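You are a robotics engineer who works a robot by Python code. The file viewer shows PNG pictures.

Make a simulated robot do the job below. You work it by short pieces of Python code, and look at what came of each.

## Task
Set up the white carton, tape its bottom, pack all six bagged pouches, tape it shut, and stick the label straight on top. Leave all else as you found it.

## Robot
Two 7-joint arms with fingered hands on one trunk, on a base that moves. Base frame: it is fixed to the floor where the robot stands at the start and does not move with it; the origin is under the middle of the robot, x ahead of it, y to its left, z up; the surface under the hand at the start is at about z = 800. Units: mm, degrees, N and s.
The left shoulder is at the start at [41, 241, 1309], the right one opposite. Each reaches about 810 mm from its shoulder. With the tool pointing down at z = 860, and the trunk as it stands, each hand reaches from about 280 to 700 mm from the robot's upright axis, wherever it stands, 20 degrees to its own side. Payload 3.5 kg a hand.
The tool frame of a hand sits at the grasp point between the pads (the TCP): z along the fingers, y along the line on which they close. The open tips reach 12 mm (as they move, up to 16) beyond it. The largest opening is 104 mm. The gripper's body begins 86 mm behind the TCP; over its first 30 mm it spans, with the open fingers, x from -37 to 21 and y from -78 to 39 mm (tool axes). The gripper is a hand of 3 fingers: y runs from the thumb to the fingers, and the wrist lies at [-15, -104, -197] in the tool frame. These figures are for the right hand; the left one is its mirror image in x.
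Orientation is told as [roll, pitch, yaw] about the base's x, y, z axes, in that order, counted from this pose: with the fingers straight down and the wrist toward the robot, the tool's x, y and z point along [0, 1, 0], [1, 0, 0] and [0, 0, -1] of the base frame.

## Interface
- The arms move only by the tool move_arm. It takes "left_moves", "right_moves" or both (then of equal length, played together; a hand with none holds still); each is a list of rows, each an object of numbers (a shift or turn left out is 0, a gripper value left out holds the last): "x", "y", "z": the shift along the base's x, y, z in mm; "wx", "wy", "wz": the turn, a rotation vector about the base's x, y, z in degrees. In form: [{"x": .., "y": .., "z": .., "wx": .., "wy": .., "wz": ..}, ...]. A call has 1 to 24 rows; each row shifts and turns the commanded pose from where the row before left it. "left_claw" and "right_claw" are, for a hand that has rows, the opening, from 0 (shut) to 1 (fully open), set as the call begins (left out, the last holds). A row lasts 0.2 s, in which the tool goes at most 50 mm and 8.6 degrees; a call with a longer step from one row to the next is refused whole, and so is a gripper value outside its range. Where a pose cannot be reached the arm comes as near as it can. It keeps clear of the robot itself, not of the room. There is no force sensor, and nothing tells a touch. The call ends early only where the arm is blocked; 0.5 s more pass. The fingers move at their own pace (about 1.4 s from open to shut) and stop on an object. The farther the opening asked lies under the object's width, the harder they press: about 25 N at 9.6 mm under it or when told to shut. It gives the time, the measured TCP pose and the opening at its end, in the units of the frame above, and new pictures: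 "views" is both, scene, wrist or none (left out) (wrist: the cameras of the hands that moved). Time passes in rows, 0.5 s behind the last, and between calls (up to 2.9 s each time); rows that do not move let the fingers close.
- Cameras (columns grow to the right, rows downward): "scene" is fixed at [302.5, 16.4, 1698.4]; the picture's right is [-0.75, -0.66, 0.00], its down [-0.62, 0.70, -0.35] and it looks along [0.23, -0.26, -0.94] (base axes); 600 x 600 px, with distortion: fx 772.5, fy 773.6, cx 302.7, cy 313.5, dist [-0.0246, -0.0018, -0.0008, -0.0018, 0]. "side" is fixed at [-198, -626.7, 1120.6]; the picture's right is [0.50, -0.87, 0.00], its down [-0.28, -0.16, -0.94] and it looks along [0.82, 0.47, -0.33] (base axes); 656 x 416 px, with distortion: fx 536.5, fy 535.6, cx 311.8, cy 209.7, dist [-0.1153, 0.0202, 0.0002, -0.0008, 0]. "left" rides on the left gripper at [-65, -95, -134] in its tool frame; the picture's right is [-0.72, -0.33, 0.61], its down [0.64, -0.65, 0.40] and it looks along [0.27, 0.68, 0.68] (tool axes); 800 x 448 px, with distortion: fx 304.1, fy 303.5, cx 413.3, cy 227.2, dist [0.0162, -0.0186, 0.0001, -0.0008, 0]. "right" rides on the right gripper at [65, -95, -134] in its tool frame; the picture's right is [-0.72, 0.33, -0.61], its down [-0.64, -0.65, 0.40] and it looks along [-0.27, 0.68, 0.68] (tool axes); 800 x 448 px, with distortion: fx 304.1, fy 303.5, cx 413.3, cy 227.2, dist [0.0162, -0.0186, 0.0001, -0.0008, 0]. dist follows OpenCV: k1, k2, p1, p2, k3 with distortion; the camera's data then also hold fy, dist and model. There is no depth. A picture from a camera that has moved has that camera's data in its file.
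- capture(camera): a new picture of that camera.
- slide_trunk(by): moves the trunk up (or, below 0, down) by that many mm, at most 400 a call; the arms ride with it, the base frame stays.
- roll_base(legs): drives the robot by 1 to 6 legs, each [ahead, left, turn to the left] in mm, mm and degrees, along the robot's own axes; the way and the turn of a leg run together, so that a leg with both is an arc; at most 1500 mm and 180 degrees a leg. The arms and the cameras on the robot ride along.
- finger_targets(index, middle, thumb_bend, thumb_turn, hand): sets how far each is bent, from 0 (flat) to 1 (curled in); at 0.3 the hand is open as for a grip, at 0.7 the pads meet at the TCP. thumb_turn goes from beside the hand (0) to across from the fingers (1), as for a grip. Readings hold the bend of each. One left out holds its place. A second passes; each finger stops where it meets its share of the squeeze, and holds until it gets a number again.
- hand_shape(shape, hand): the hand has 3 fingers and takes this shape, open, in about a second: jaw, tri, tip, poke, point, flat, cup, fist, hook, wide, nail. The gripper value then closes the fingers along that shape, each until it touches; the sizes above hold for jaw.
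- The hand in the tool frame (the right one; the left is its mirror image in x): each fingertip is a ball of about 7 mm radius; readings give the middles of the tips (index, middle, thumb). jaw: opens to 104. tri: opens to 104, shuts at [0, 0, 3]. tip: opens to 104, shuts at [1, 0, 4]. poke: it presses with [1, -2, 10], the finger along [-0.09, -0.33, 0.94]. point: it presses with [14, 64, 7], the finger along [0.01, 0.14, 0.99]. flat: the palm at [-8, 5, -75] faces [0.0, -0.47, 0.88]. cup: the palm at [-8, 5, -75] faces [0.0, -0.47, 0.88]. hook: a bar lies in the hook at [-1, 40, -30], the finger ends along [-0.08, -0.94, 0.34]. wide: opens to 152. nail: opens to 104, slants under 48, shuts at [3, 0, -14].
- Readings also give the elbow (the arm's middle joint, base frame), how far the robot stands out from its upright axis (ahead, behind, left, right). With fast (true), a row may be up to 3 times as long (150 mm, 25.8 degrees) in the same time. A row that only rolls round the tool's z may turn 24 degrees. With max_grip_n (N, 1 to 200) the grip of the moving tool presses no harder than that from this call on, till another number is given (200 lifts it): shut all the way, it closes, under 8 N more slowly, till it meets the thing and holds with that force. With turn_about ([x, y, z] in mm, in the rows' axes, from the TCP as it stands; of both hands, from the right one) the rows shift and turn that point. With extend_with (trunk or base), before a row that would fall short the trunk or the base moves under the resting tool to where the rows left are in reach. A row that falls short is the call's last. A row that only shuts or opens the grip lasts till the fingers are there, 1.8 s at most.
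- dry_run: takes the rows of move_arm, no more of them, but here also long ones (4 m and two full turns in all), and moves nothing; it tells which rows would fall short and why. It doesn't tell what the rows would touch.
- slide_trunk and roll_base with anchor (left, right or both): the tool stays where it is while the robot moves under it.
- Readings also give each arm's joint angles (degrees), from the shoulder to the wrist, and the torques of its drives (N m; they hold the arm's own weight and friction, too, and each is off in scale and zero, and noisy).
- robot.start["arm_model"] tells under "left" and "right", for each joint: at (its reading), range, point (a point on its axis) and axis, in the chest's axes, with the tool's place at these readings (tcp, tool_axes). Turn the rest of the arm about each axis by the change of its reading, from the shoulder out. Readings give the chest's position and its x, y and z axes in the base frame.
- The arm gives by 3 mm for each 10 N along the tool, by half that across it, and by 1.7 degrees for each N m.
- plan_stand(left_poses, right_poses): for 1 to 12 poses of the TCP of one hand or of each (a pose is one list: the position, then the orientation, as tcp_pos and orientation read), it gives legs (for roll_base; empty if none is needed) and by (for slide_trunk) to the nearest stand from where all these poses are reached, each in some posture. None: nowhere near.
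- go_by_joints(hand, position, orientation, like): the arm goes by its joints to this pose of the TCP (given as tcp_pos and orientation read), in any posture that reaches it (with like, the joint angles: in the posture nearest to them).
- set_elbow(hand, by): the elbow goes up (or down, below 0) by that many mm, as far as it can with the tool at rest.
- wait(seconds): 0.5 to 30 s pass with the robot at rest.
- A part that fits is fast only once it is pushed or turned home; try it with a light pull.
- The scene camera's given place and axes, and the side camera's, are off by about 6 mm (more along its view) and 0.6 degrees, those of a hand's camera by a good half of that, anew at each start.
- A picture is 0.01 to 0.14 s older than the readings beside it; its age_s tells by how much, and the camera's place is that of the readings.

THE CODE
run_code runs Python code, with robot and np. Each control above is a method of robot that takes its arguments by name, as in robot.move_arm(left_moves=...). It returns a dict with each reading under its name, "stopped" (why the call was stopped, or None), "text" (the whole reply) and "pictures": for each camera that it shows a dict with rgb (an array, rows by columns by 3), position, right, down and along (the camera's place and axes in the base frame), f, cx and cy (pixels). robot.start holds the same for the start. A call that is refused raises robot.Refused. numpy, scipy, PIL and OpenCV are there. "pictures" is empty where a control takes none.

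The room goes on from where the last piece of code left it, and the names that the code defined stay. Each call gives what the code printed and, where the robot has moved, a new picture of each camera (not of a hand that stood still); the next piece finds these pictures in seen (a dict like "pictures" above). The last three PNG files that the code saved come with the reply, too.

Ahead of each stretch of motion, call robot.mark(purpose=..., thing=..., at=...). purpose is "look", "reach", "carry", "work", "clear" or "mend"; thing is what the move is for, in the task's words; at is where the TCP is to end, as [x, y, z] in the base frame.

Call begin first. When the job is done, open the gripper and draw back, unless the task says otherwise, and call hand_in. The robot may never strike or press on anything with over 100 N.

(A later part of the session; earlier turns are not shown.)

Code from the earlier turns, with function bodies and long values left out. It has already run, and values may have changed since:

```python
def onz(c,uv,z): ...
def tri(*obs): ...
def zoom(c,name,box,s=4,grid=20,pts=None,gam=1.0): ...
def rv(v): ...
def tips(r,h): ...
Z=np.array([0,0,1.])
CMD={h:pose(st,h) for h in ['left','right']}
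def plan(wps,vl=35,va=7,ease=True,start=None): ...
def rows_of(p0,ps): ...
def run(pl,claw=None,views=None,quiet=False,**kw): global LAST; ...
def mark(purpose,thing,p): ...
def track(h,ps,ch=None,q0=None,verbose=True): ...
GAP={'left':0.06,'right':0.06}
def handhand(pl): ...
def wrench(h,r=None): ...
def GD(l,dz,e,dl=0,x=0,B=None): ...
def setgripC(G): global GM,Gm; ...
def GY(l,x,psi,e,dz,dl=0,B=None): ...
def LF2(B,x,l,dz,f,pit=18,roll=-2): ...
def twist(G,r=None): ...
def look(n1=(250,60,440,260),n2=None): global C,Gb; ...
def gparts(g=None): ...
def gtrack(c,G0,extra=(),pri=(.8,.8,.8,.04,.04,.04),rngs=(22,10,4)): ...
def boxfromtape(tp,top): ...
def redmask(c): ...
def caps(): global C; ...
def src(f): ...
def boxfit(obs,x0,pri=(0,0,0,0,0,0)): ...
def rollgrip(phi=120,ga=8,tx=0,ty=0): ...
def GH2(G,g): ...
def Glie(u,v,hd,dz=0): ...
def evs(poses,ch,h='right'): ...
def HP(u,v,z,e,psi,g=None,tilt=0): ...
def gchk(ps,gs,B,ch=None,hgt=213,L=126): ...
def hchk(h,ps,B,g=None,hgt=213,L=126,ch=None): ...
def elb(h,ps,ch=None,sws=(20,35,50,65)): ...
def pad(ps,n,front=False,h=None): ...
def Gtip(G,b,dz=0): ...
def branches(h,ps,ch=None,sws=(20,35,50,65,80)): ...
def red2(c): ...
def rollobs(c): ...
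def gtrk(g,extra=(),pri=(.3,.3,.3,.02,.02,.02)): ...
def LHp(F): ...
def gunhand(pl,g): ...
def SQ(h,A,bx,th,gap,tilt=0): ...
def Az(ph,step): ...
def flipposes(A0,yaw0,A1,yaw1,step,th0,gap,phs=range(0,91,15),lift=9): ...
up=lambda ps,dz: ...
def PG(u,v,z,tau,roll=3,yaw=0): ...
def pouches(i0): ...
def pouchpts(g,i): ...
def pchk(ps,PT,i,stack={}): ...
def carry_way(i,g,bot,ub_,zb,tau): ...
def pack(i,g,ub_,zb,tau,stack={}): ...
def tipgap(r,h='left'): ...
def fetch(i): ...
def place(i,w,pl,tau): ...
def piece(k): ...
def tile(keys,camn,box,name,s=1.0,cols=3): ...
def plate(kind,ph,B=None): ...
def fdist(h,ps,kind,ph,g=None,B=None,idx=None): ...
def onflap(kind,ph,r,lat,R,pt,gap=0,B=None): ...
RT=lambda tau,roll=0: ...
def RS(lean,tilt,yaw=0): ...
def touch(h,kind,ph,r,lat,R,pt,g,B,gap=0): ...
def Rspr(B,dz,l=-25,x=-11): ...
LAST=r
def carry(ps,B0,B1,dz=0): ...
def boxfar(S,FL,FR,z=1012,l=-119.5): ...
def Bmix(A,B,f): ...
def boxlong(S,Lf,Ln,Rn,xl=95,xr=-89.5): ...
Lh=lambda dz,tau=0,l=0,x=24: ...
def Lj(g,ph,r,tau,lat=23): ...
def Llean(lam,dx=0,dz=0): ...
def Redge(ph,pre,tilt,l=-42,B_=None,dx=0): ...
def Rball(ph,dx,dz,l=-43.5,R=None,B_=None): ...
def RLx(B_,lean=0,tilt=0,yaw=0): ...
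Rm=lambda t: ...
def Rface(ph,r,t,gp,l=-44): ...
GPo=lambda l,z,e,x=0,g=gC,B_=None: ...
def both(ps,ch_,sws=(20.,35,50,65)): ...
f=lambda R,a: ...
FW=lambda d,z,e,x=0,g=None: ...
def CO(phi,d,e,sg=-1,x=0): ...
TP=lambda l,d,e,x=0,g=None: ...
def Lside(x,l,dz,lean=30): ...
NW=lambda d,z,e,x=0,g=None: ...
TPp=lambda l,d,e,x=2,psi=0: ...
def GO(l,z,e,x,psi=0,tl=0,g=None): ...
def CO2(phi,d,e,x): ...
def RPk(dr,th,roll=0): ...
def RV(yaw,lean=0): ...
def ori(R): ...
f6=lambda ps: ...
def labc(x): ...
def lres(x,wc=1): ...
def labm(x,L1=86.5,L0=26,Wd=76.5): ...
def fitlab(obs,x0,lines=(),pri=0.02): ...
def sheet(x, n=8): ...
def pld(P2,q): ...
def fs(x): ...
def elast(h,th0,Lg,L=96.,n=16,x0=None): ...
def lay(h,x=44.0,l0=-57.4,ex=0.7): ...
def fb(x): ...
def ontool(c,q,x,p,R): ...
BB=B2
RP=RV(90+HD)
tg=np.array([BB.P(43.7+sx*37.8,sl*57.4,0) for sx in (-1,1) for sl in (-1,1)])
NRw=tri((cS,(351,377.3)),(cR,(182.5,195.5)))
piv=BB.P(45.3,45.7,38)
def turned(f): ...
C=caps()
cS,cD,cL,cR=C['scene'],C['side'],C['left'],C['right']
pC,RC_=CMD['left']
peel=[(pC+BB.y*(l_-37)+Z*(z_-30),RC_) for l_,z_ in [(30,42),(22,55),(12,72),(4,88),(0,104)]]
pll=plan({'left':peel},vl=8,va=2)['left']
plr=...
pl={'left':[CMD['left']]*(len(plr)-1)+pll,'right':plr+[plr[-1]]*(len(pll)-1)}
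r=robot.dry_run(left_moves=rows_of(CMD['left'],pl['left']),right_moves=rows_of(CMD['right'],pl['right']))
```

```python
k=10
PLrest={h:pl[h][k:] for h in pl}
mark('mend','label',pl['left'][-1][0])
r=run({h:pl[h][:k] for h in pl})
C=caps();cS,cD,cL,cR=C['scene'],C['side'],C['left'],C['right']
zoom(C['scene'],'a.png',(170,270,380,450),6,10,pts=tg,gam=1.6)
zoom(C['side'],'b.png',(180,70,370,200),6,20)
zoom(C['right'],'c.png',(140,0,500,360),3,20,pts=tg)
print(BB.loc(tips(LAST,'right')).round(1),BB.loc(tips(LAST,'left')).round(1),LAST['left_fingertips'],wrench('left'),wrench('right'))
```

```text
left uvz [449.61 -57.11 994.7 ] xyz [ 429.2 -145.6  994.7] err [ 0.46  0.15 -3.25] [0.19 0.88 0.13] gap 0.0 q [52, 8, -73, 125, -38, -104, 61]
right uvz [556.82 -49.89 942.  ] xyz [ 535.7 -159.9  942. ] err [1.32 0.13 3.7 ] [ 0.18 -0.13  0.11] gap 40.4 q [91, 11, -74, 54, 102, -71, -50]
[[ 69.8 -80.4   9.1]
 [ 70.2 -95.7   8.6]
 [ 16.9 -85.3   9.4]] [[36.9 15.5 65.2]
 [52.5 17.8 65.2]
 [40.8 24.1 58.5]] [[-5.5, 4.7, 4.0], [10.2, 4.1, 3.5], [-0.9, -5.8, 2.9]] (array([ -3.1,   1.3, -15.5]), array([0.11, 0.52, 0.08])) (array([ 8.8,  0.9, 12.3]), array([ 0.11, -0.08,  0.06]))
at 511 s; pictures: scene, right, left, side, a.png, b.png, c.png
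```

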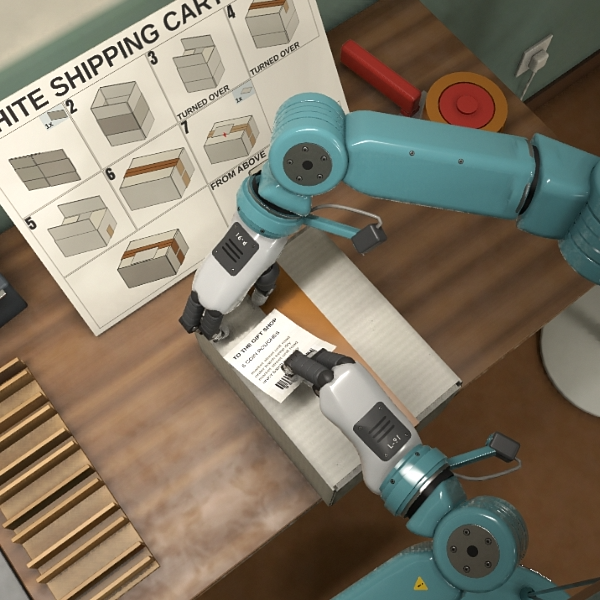

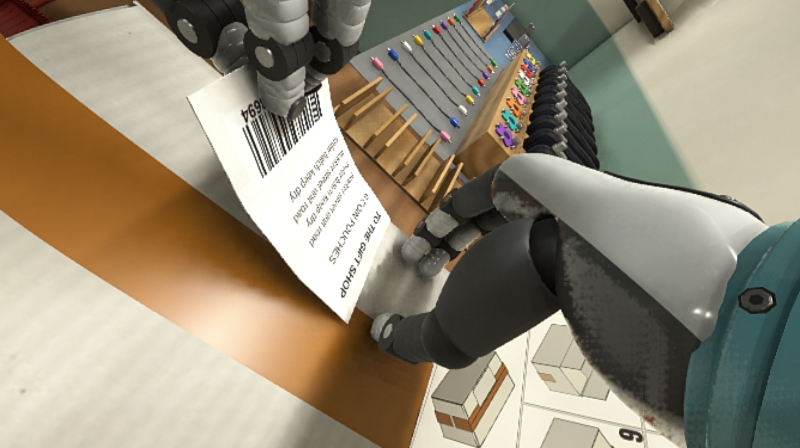

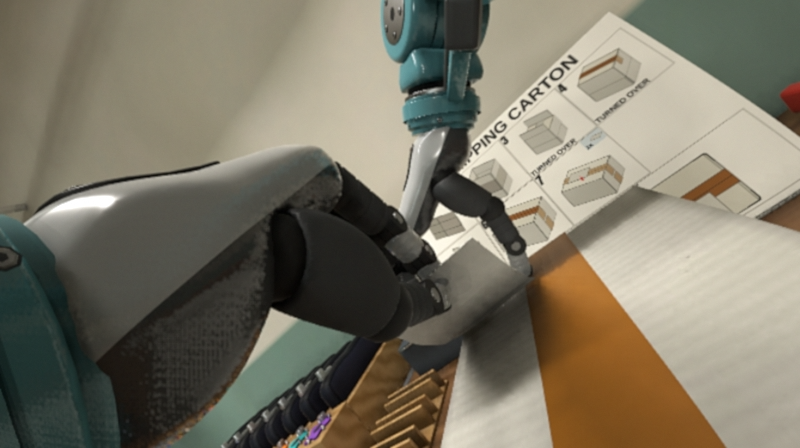

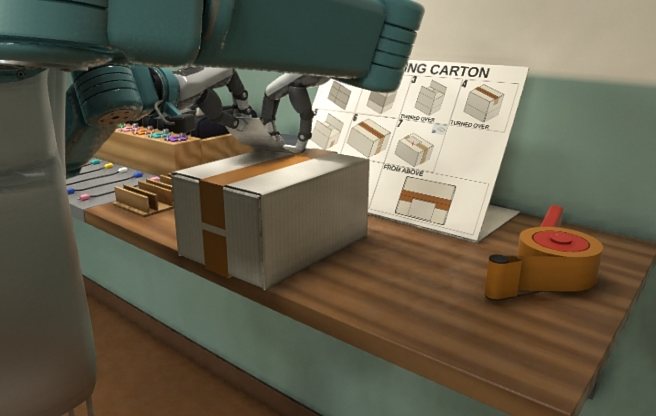

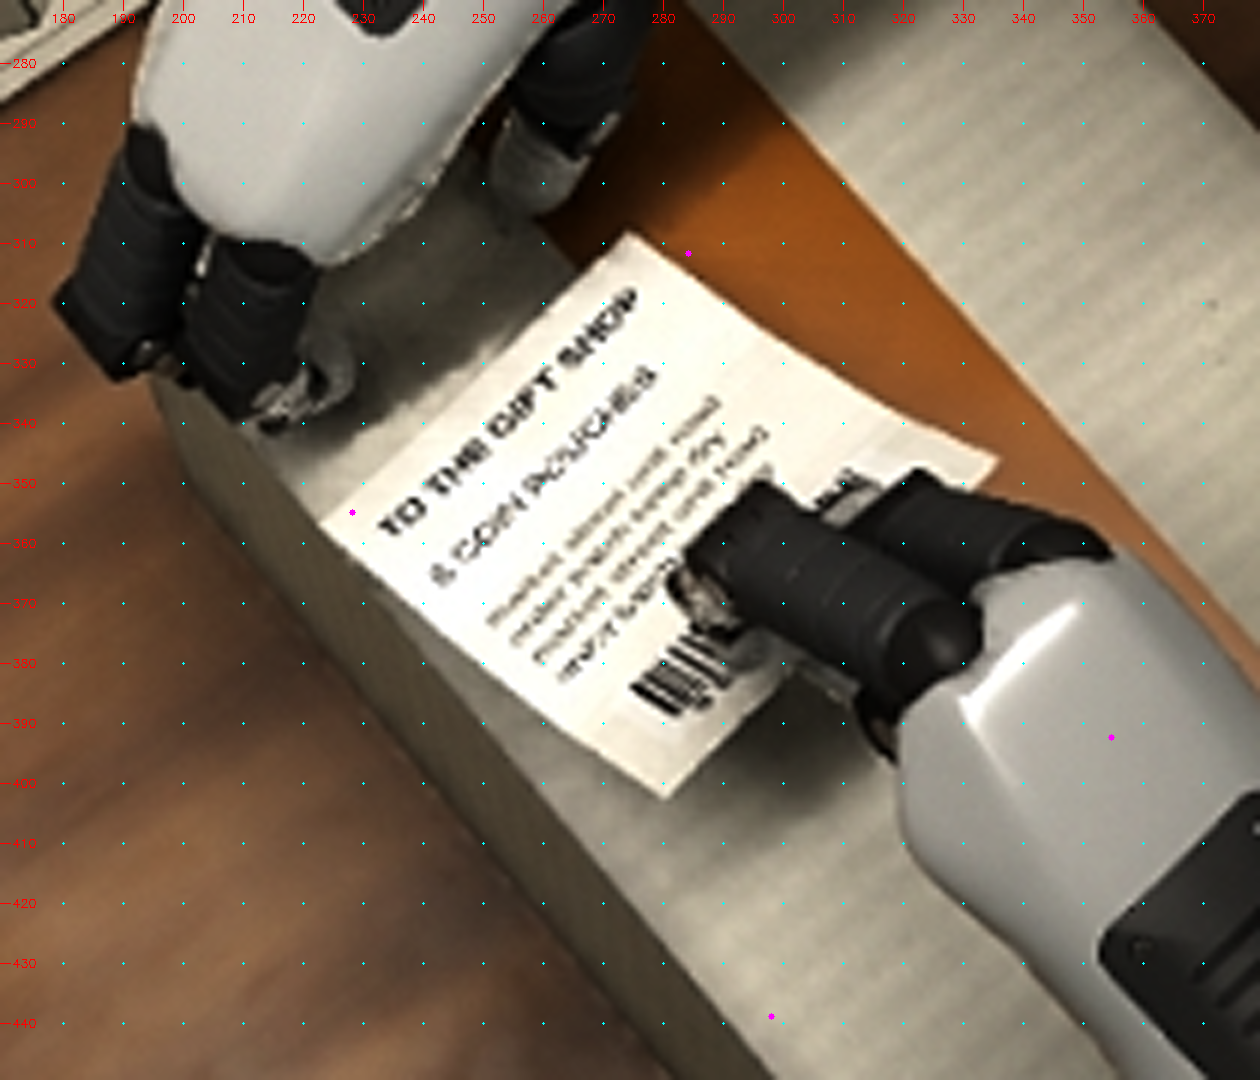

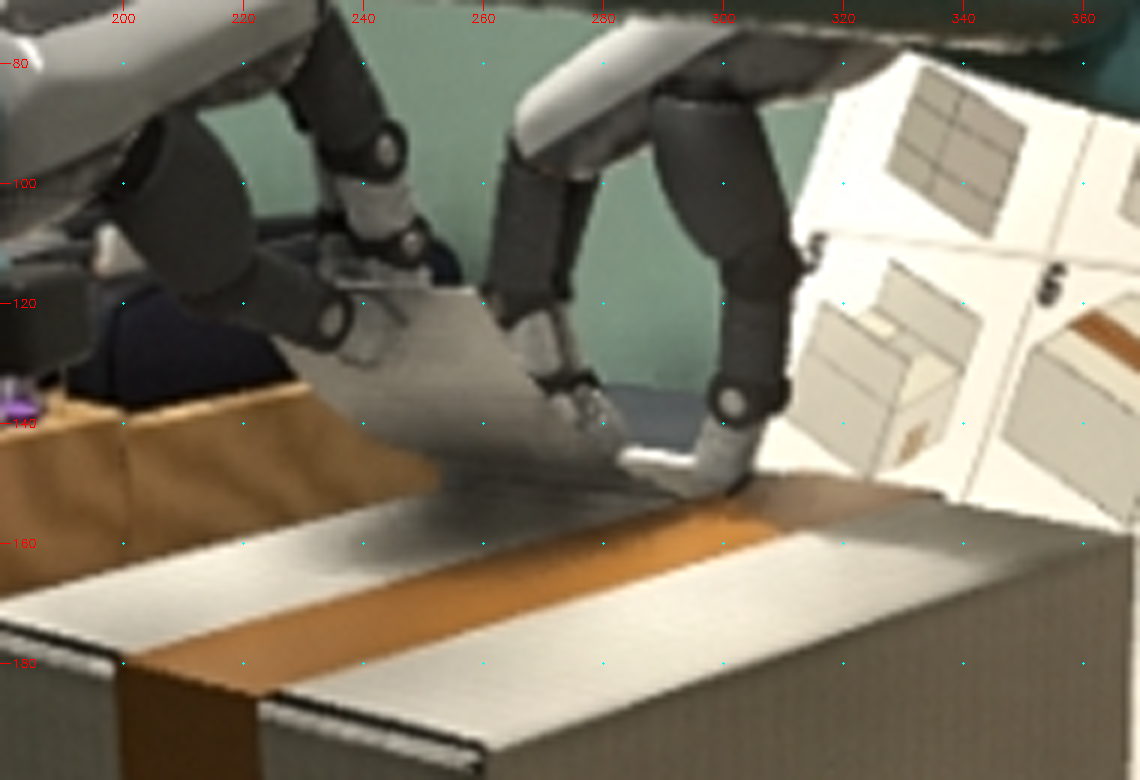

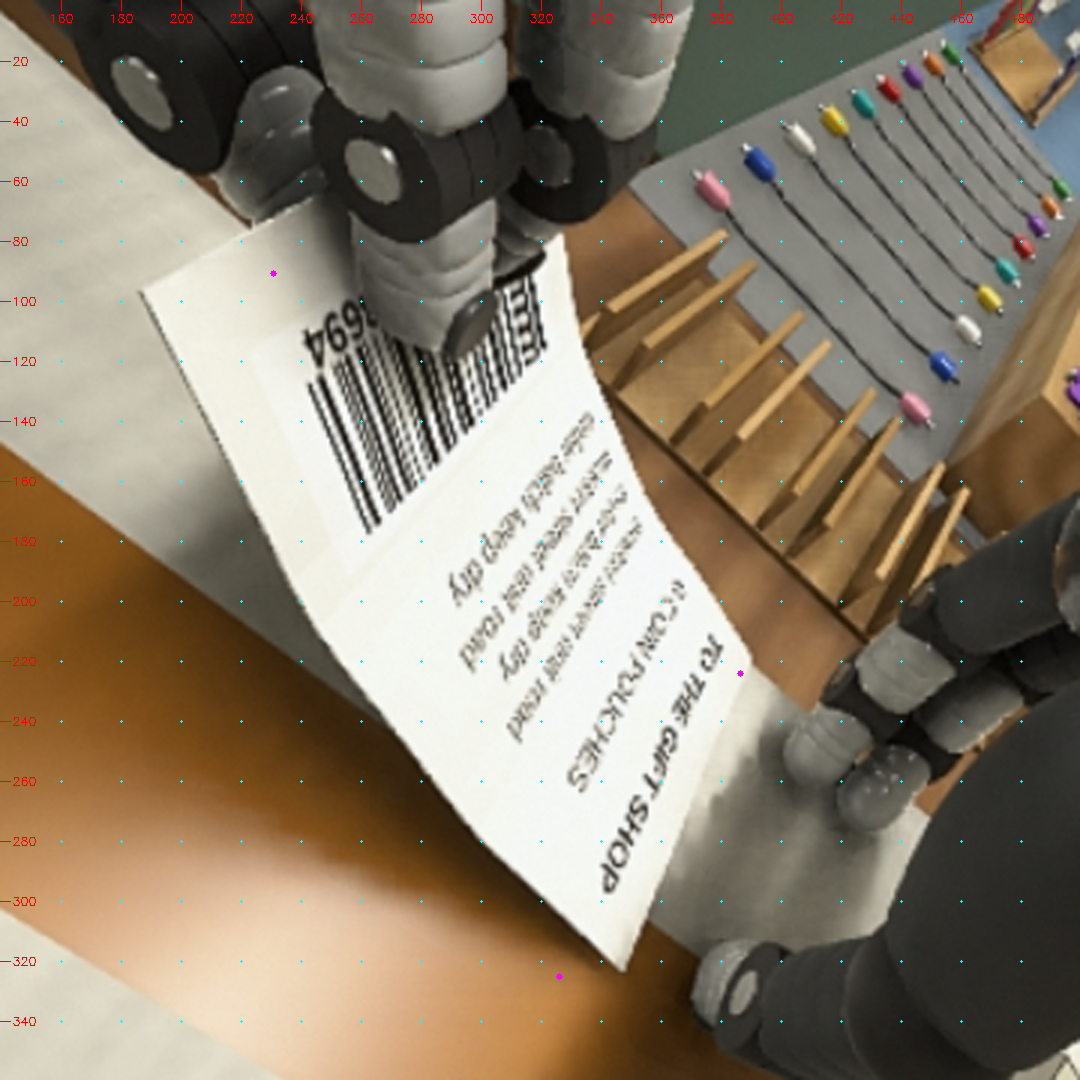

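```python
def meas(FRs,FLs,NRs,NLs,NRd,NRr=None,FRr=None,FLr=None,NLr=None):
    FR=onz(cS,FRs,930.6);FL=onz(cS,FLs,930.6)
    NR=tri(*([(cS,NRs),(cD,NRd)]+([(cR,NRr)] if NRr else [])))[0];NL=onz(cS,NLs,NR[2])
    q=BB.loc(np.array([FR,FL,NR,NL]));print(q.round(1))
    print('yaw far',np.degrees(np.arctan2(q[1,1]-q[0,1],q[1,0]-q[0,0])).round(1),'near',np.degrees(np.arctan2(q[3,1]-q[2,1],q[3,0]-q[2,0])).round(1),'side',np.degrees(np.arctan2((q[0,0]+q[1,0]-q[2,0]-q[3,0]),(q[2,1]+q[3,1]-q[0,1]-q[1,1]))).round(1))
    if FRr: print('tri FR',BB.loc(tri((cS,FRs),(cR,FRr))[0][None]).round(1))
    if FLr: print('tri FL',BB.loc(tri((cS,FLs),(cR,FLr))[0][None]).round(1))
    if NLr: print('tri NL',BB.loc(tri((cS,NLs),(cR,NLr))[0][None]).round(1))
    return q
q=meas((274.3,307.7),(222.2,356.5),(336.3,346),(280.2,402.8),(258,117.3),(186.5,96.5),(347.5,323),(390.5,221),(327,77.5))
print('box',BB.loc(np.array([onz(cS,q_,930) for q_ in [(334.5,491.2),(462.3,382.8)]])).round(1))
zoom(cS,'a.png',(170,280,480,520),4,20,pts=np.array([BB.P(sx*87.4,sl*120.7,0) for sx in (-1,1) for sl in (-1,1)]))
zoom(cD,'c.png',(205,100,315,170),11,10,gam=1.2)
zoom(cL,'b.png',(370,210,580,370),6,10,gam=0.7)
```

```text
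[[ 11.3 -67.6   0.6]
 [ 87.6 -59.8   0.6]
 [  5.3  22.9  71.3]
 [ 82.1  31.4  71.3]]
yaw far 5.9 near 6.4 side 3.6
tri FR [[ 11.8 -66.4   2.3]]
tri FL [[ 87.4 -59.7  -1.2]]
tri NL [[80.6 22.5 49.7]]
box [[ 86.9 120.3   0. ]
 [-87.  121.    0. ]]
at 511 s; pictures: a.png, c.png, b.png
```

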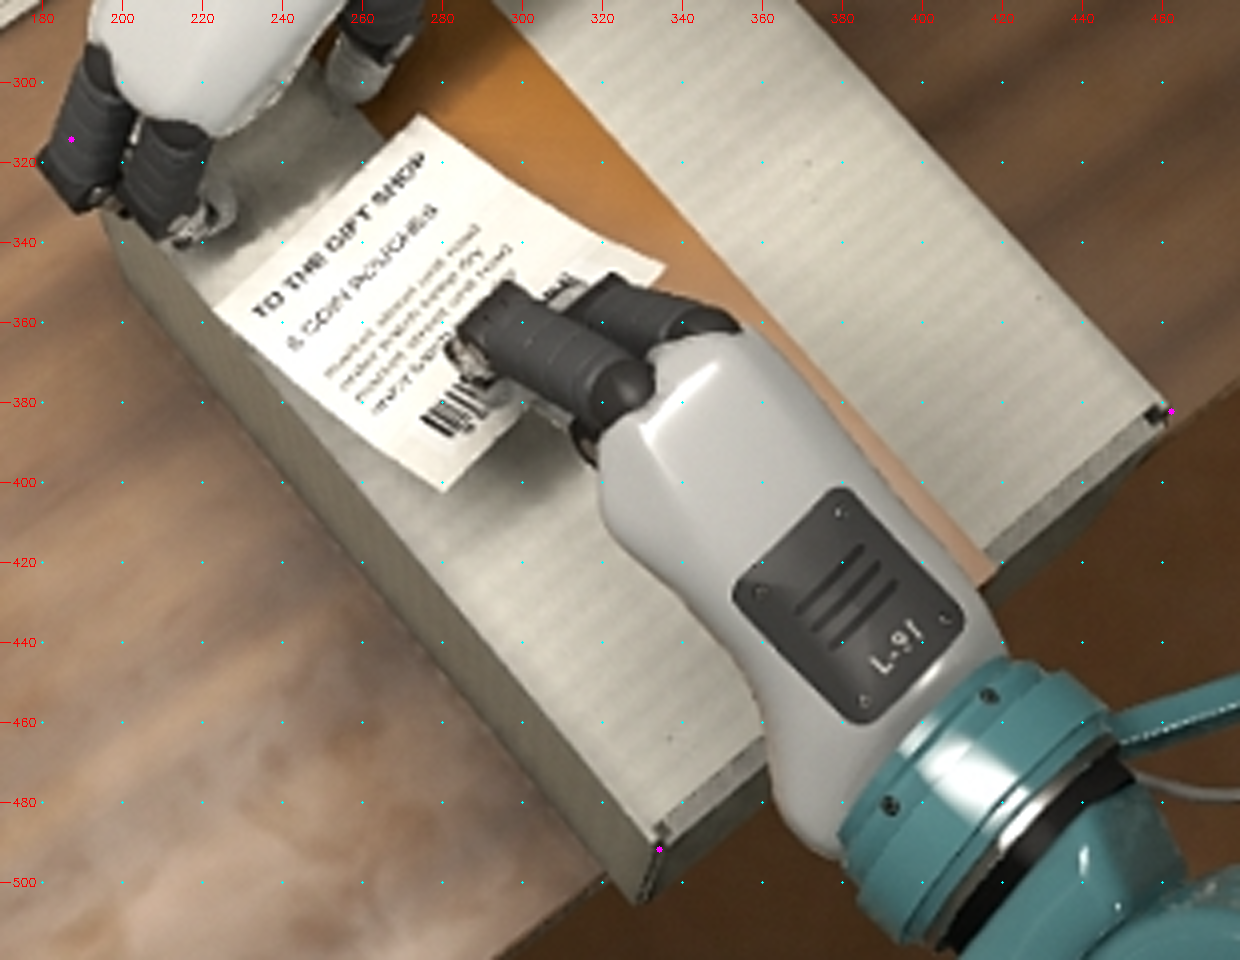

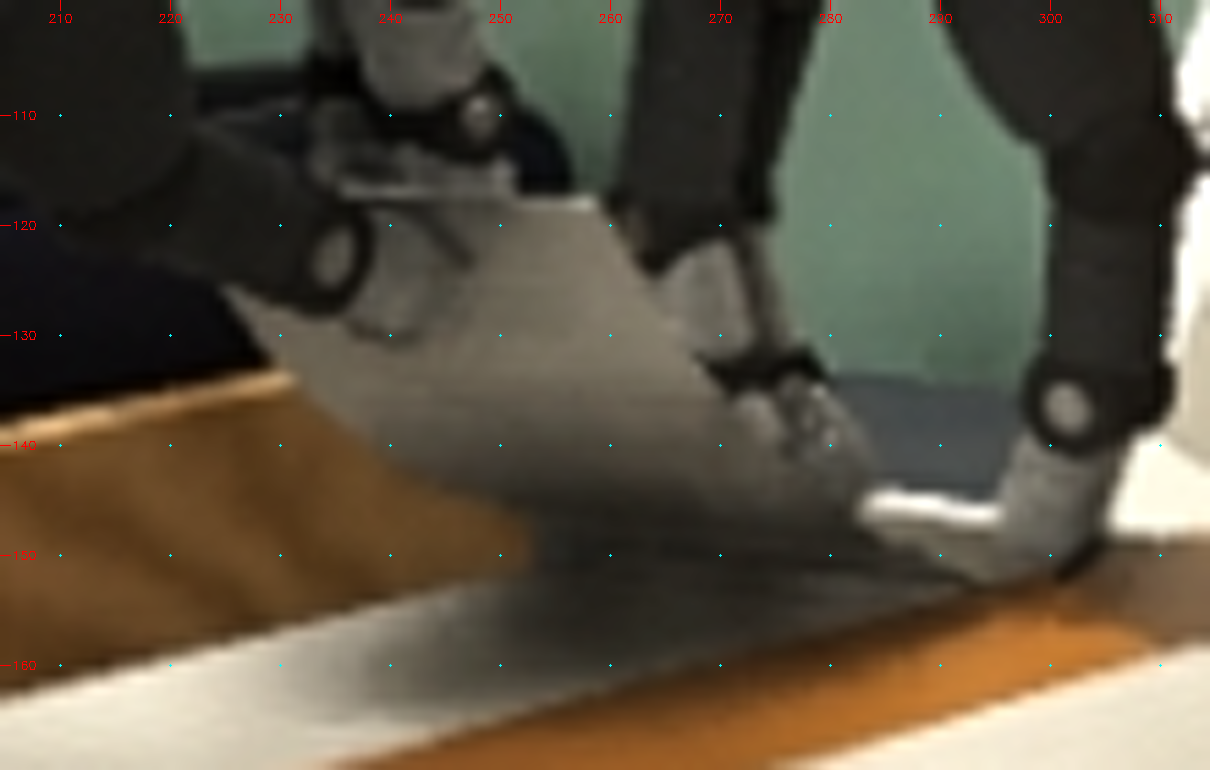

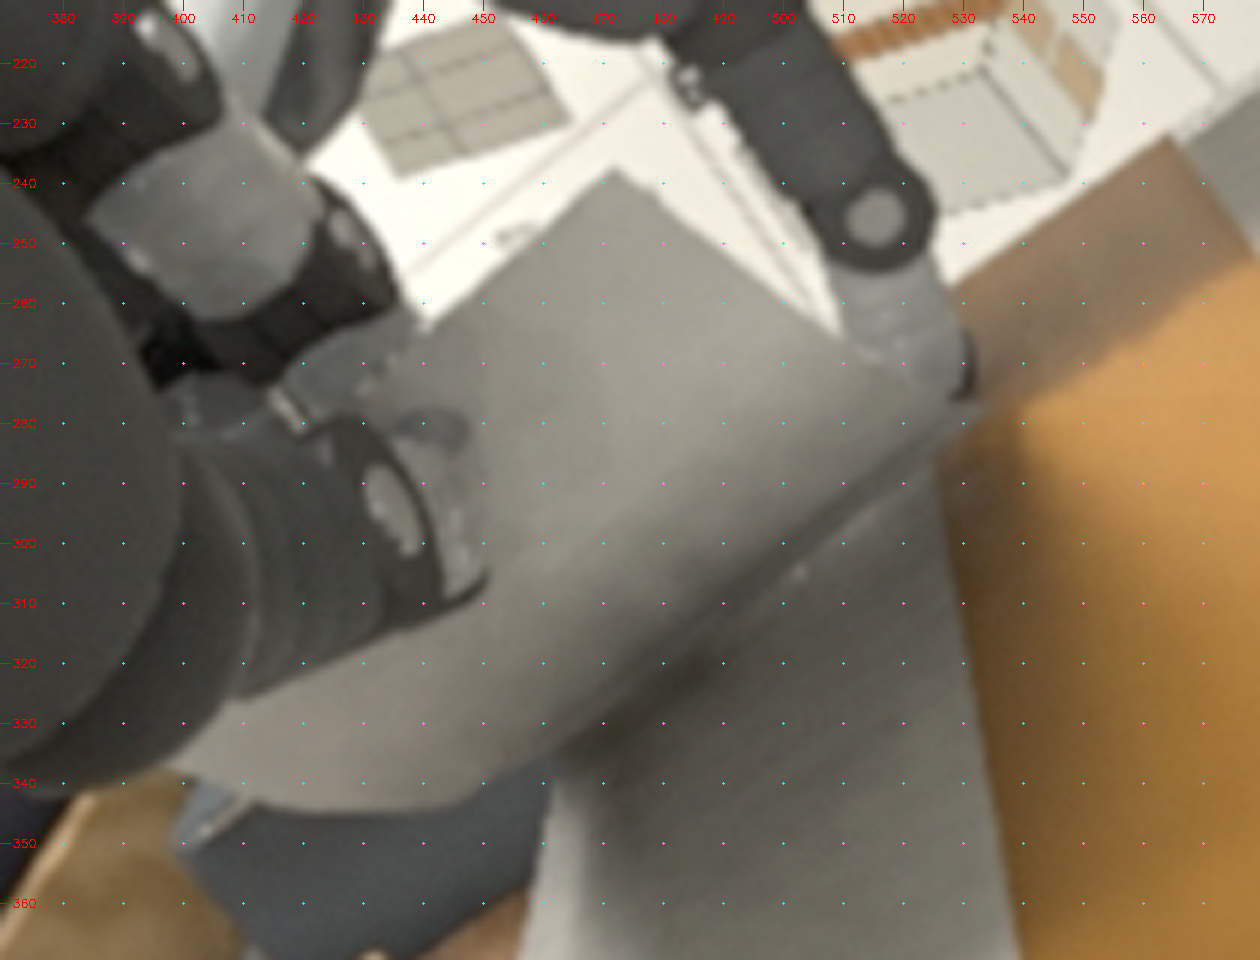

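```python
pC,RC_=CMD['left'];piv=BB.P(43.7,26.5,69.5)
sg=1 if (rv(BB.y*2.7)@BB.x)[2]>0 else -1
def corr_(f,dl,dz,dx=-0.3):
    Rz_=rv(BB.y*2.7*sg*f)@rv(Z*-5.4*f);return piv+Rz_@(pC-piv)+BB.x*dx*f+BB.y*dl+Z*dz,Rz_@RC_
pl={'left':[corr_(.2,1,0.5),corr_(.55,3,0.5),corr_(.9,5.5,-1),corr_(1,8,-5),corr_(1,9.8,-9),corr_(1,10.7,-11)]}
track('left',pl['left'])
mark('mend','label',pl['left'][-1][0])
r=run(pl)
C=caps();cS,cD,cL,cR=C['scene'],C['side'],C['left'],C['right']
zoom(C['scene'],'a.png',(200,290,370,440),7,10,pts=tg,gam=1.6)
zoom(cD,'b.png',(205,100,315,170),11,10,gam=1.2)
zoom(C['right'],'c.png',(140,0,500,360),3,20,pts=tg)
print(LAST['left_fingertips'])
```

```text
left [(55, 10, 1), (55, 11, 1), (55, 13, 1), (55, 14, 0), (55, 14, 0), (55, 14, 0)] [  52.   12.  -76.  129.  -37. -101.   60.]
left uvz [439.79 -57.47 983.3 ] xyz [ 419.5 -144.   983.3] err [ 1.64  0.68 -3.54] [0.13 0.27 0.37] gap 0.0 q [51, 12, -75, 128, -37, -100, 60]
[[-5.5, 4.7, 4.0], [10.2, 4.1, 3.5], [-0.9, -5.8, 2.9]]
at 512 s; pictures: scene, left, side, a.png, b.png, c.png
```

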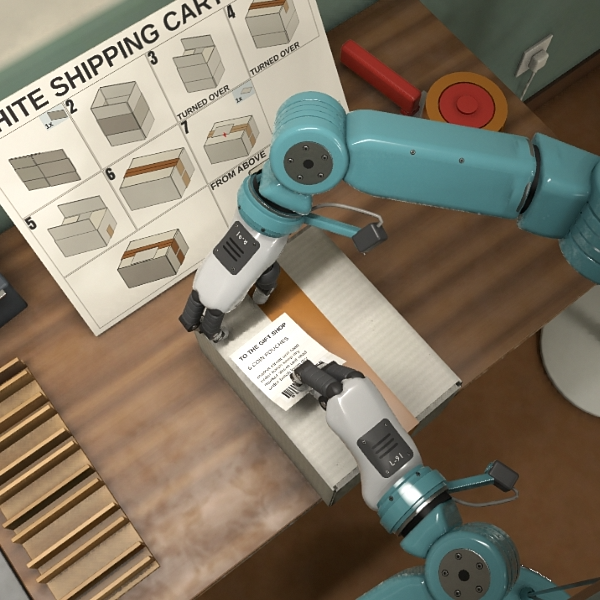

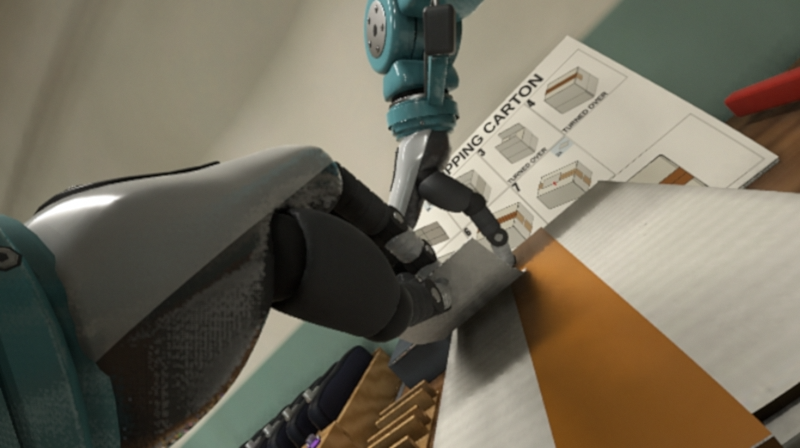

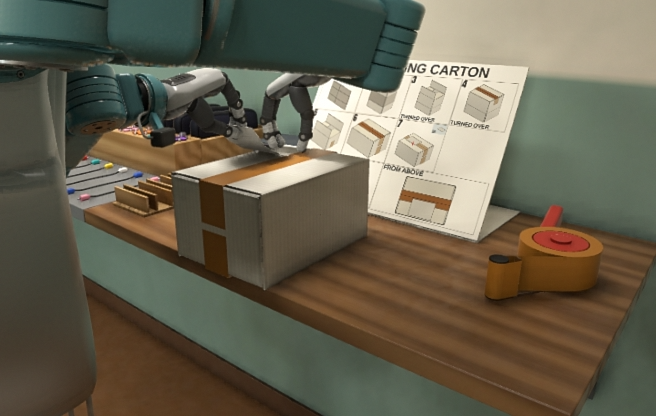

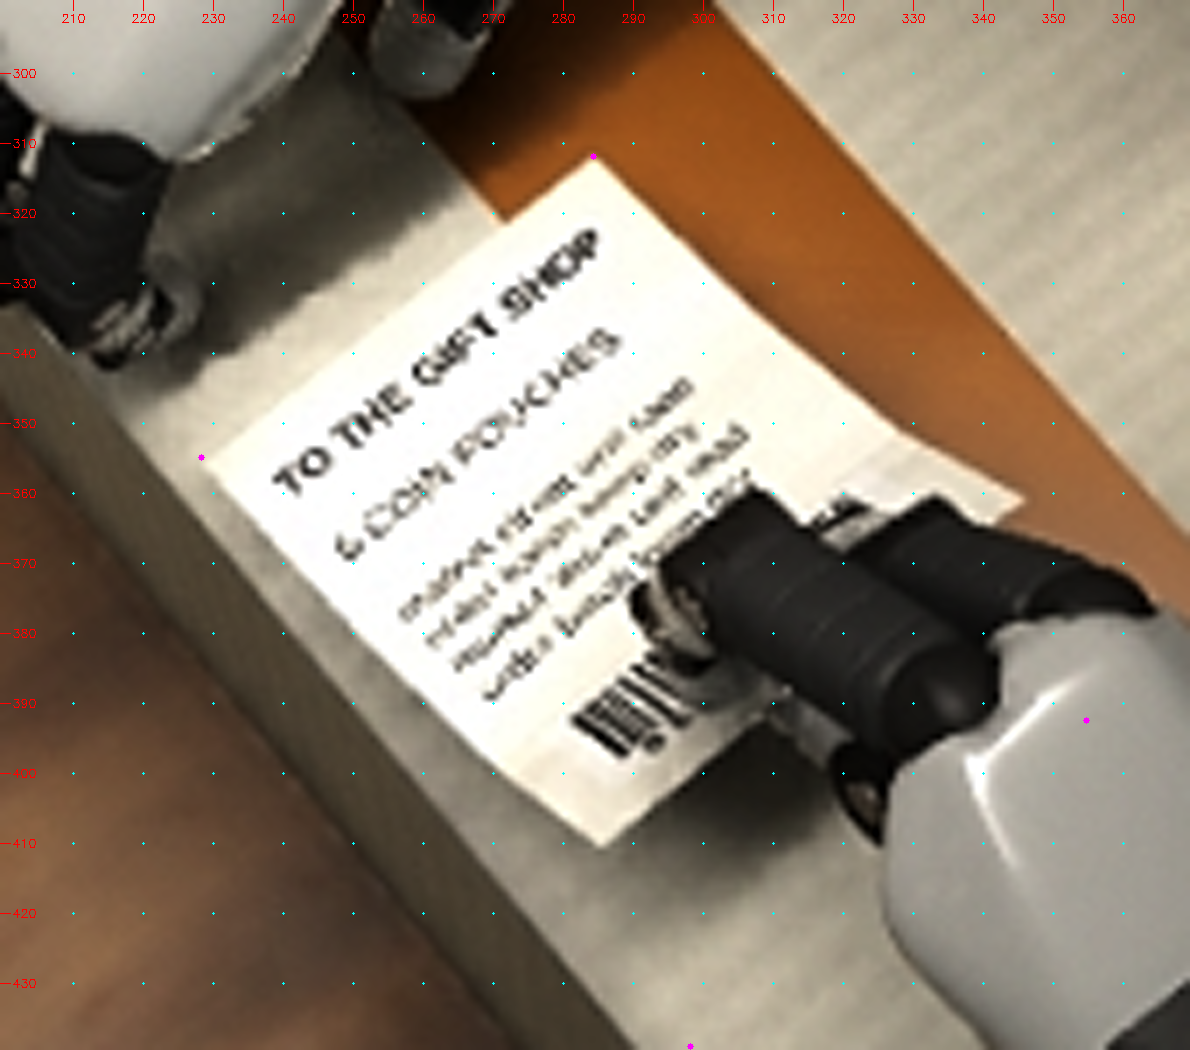

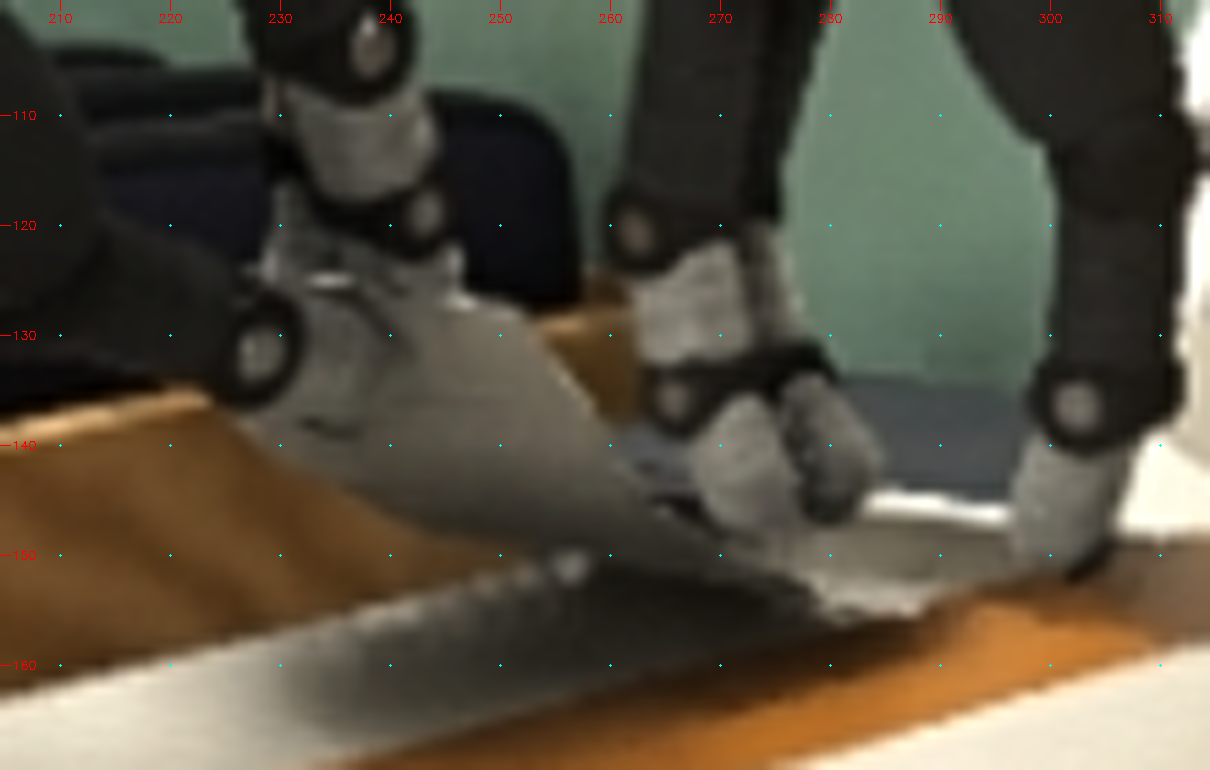

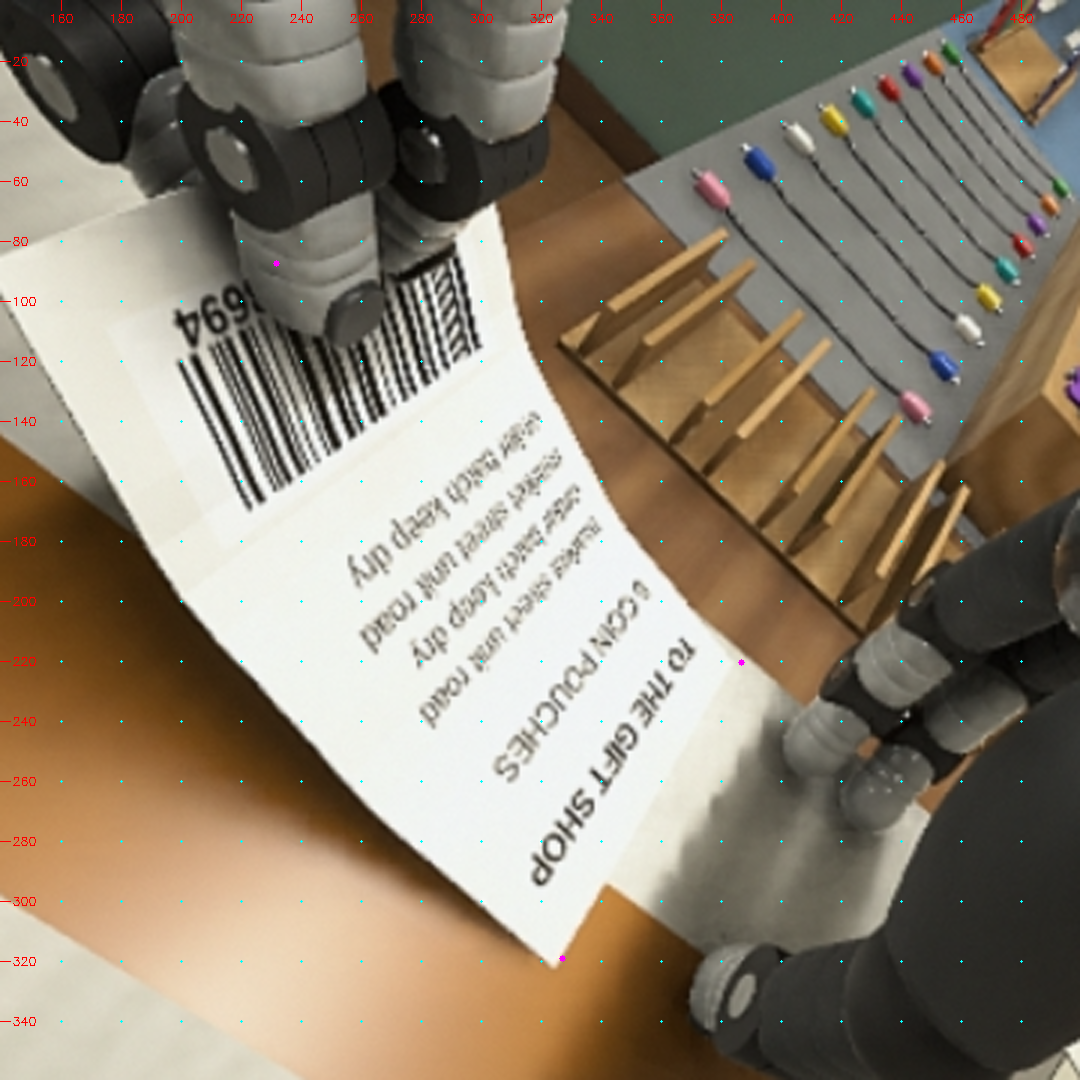

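```python
q=meas((284.4,311.3),(228.5,355),(346,360.8),(285.2,411),(251.3,127.6))
pC,RC_=CMD['left']
pl={'left':[(pC+BB.y*a+Z*b+BB.x*c,RC_) for a,b,c in [(1.2,-3,0),(2.8,-8,0),(4,-12.5,0),(4.8,-16,0),(5.2,-18,0)]]}
mark('carry','label',pl['left'][-1][0])
r=run(pl)
C=caps();cS,cD,cL,cR=C['scene'],C['side'],C['left'],C['right']
zoom(C['scene'],'a.png',(200,290,370,440),7,10,pts=tg,gam=1.6)
zoom(cD,'b.png',(205,100,315,170),11,10,gam=1.2)
zoom(C['right'],'c.png',(100,0,460,360),3,20,pts=tg)
print(LAST['left_fingertips'])
```

```text
[[  5.6 -57.5   0.6]
 [ 81.5 -56.9   0.6]
 [  5.1  37.1  58.8]
 [ 81.7  38.   58.8]]
yaw far 0.5 near 0.7 side 0.1
left uvz [434.11 -59.65 964.9 ] xyz [ 413.5 -145.   964.9] err [ 0.78 -1.11 -3.94] [0.13 0.27 0.37] gap 0.0 q [49, 13, -77, 127, -39, -99, 62]
[[-5.5, 4.7, 4.0], [10.2, 4.1, 3.5], [-0.9, -5.8, 2.9]]
at 514 s; pictures: scene, left, side, a.png, b.png, c.png
```

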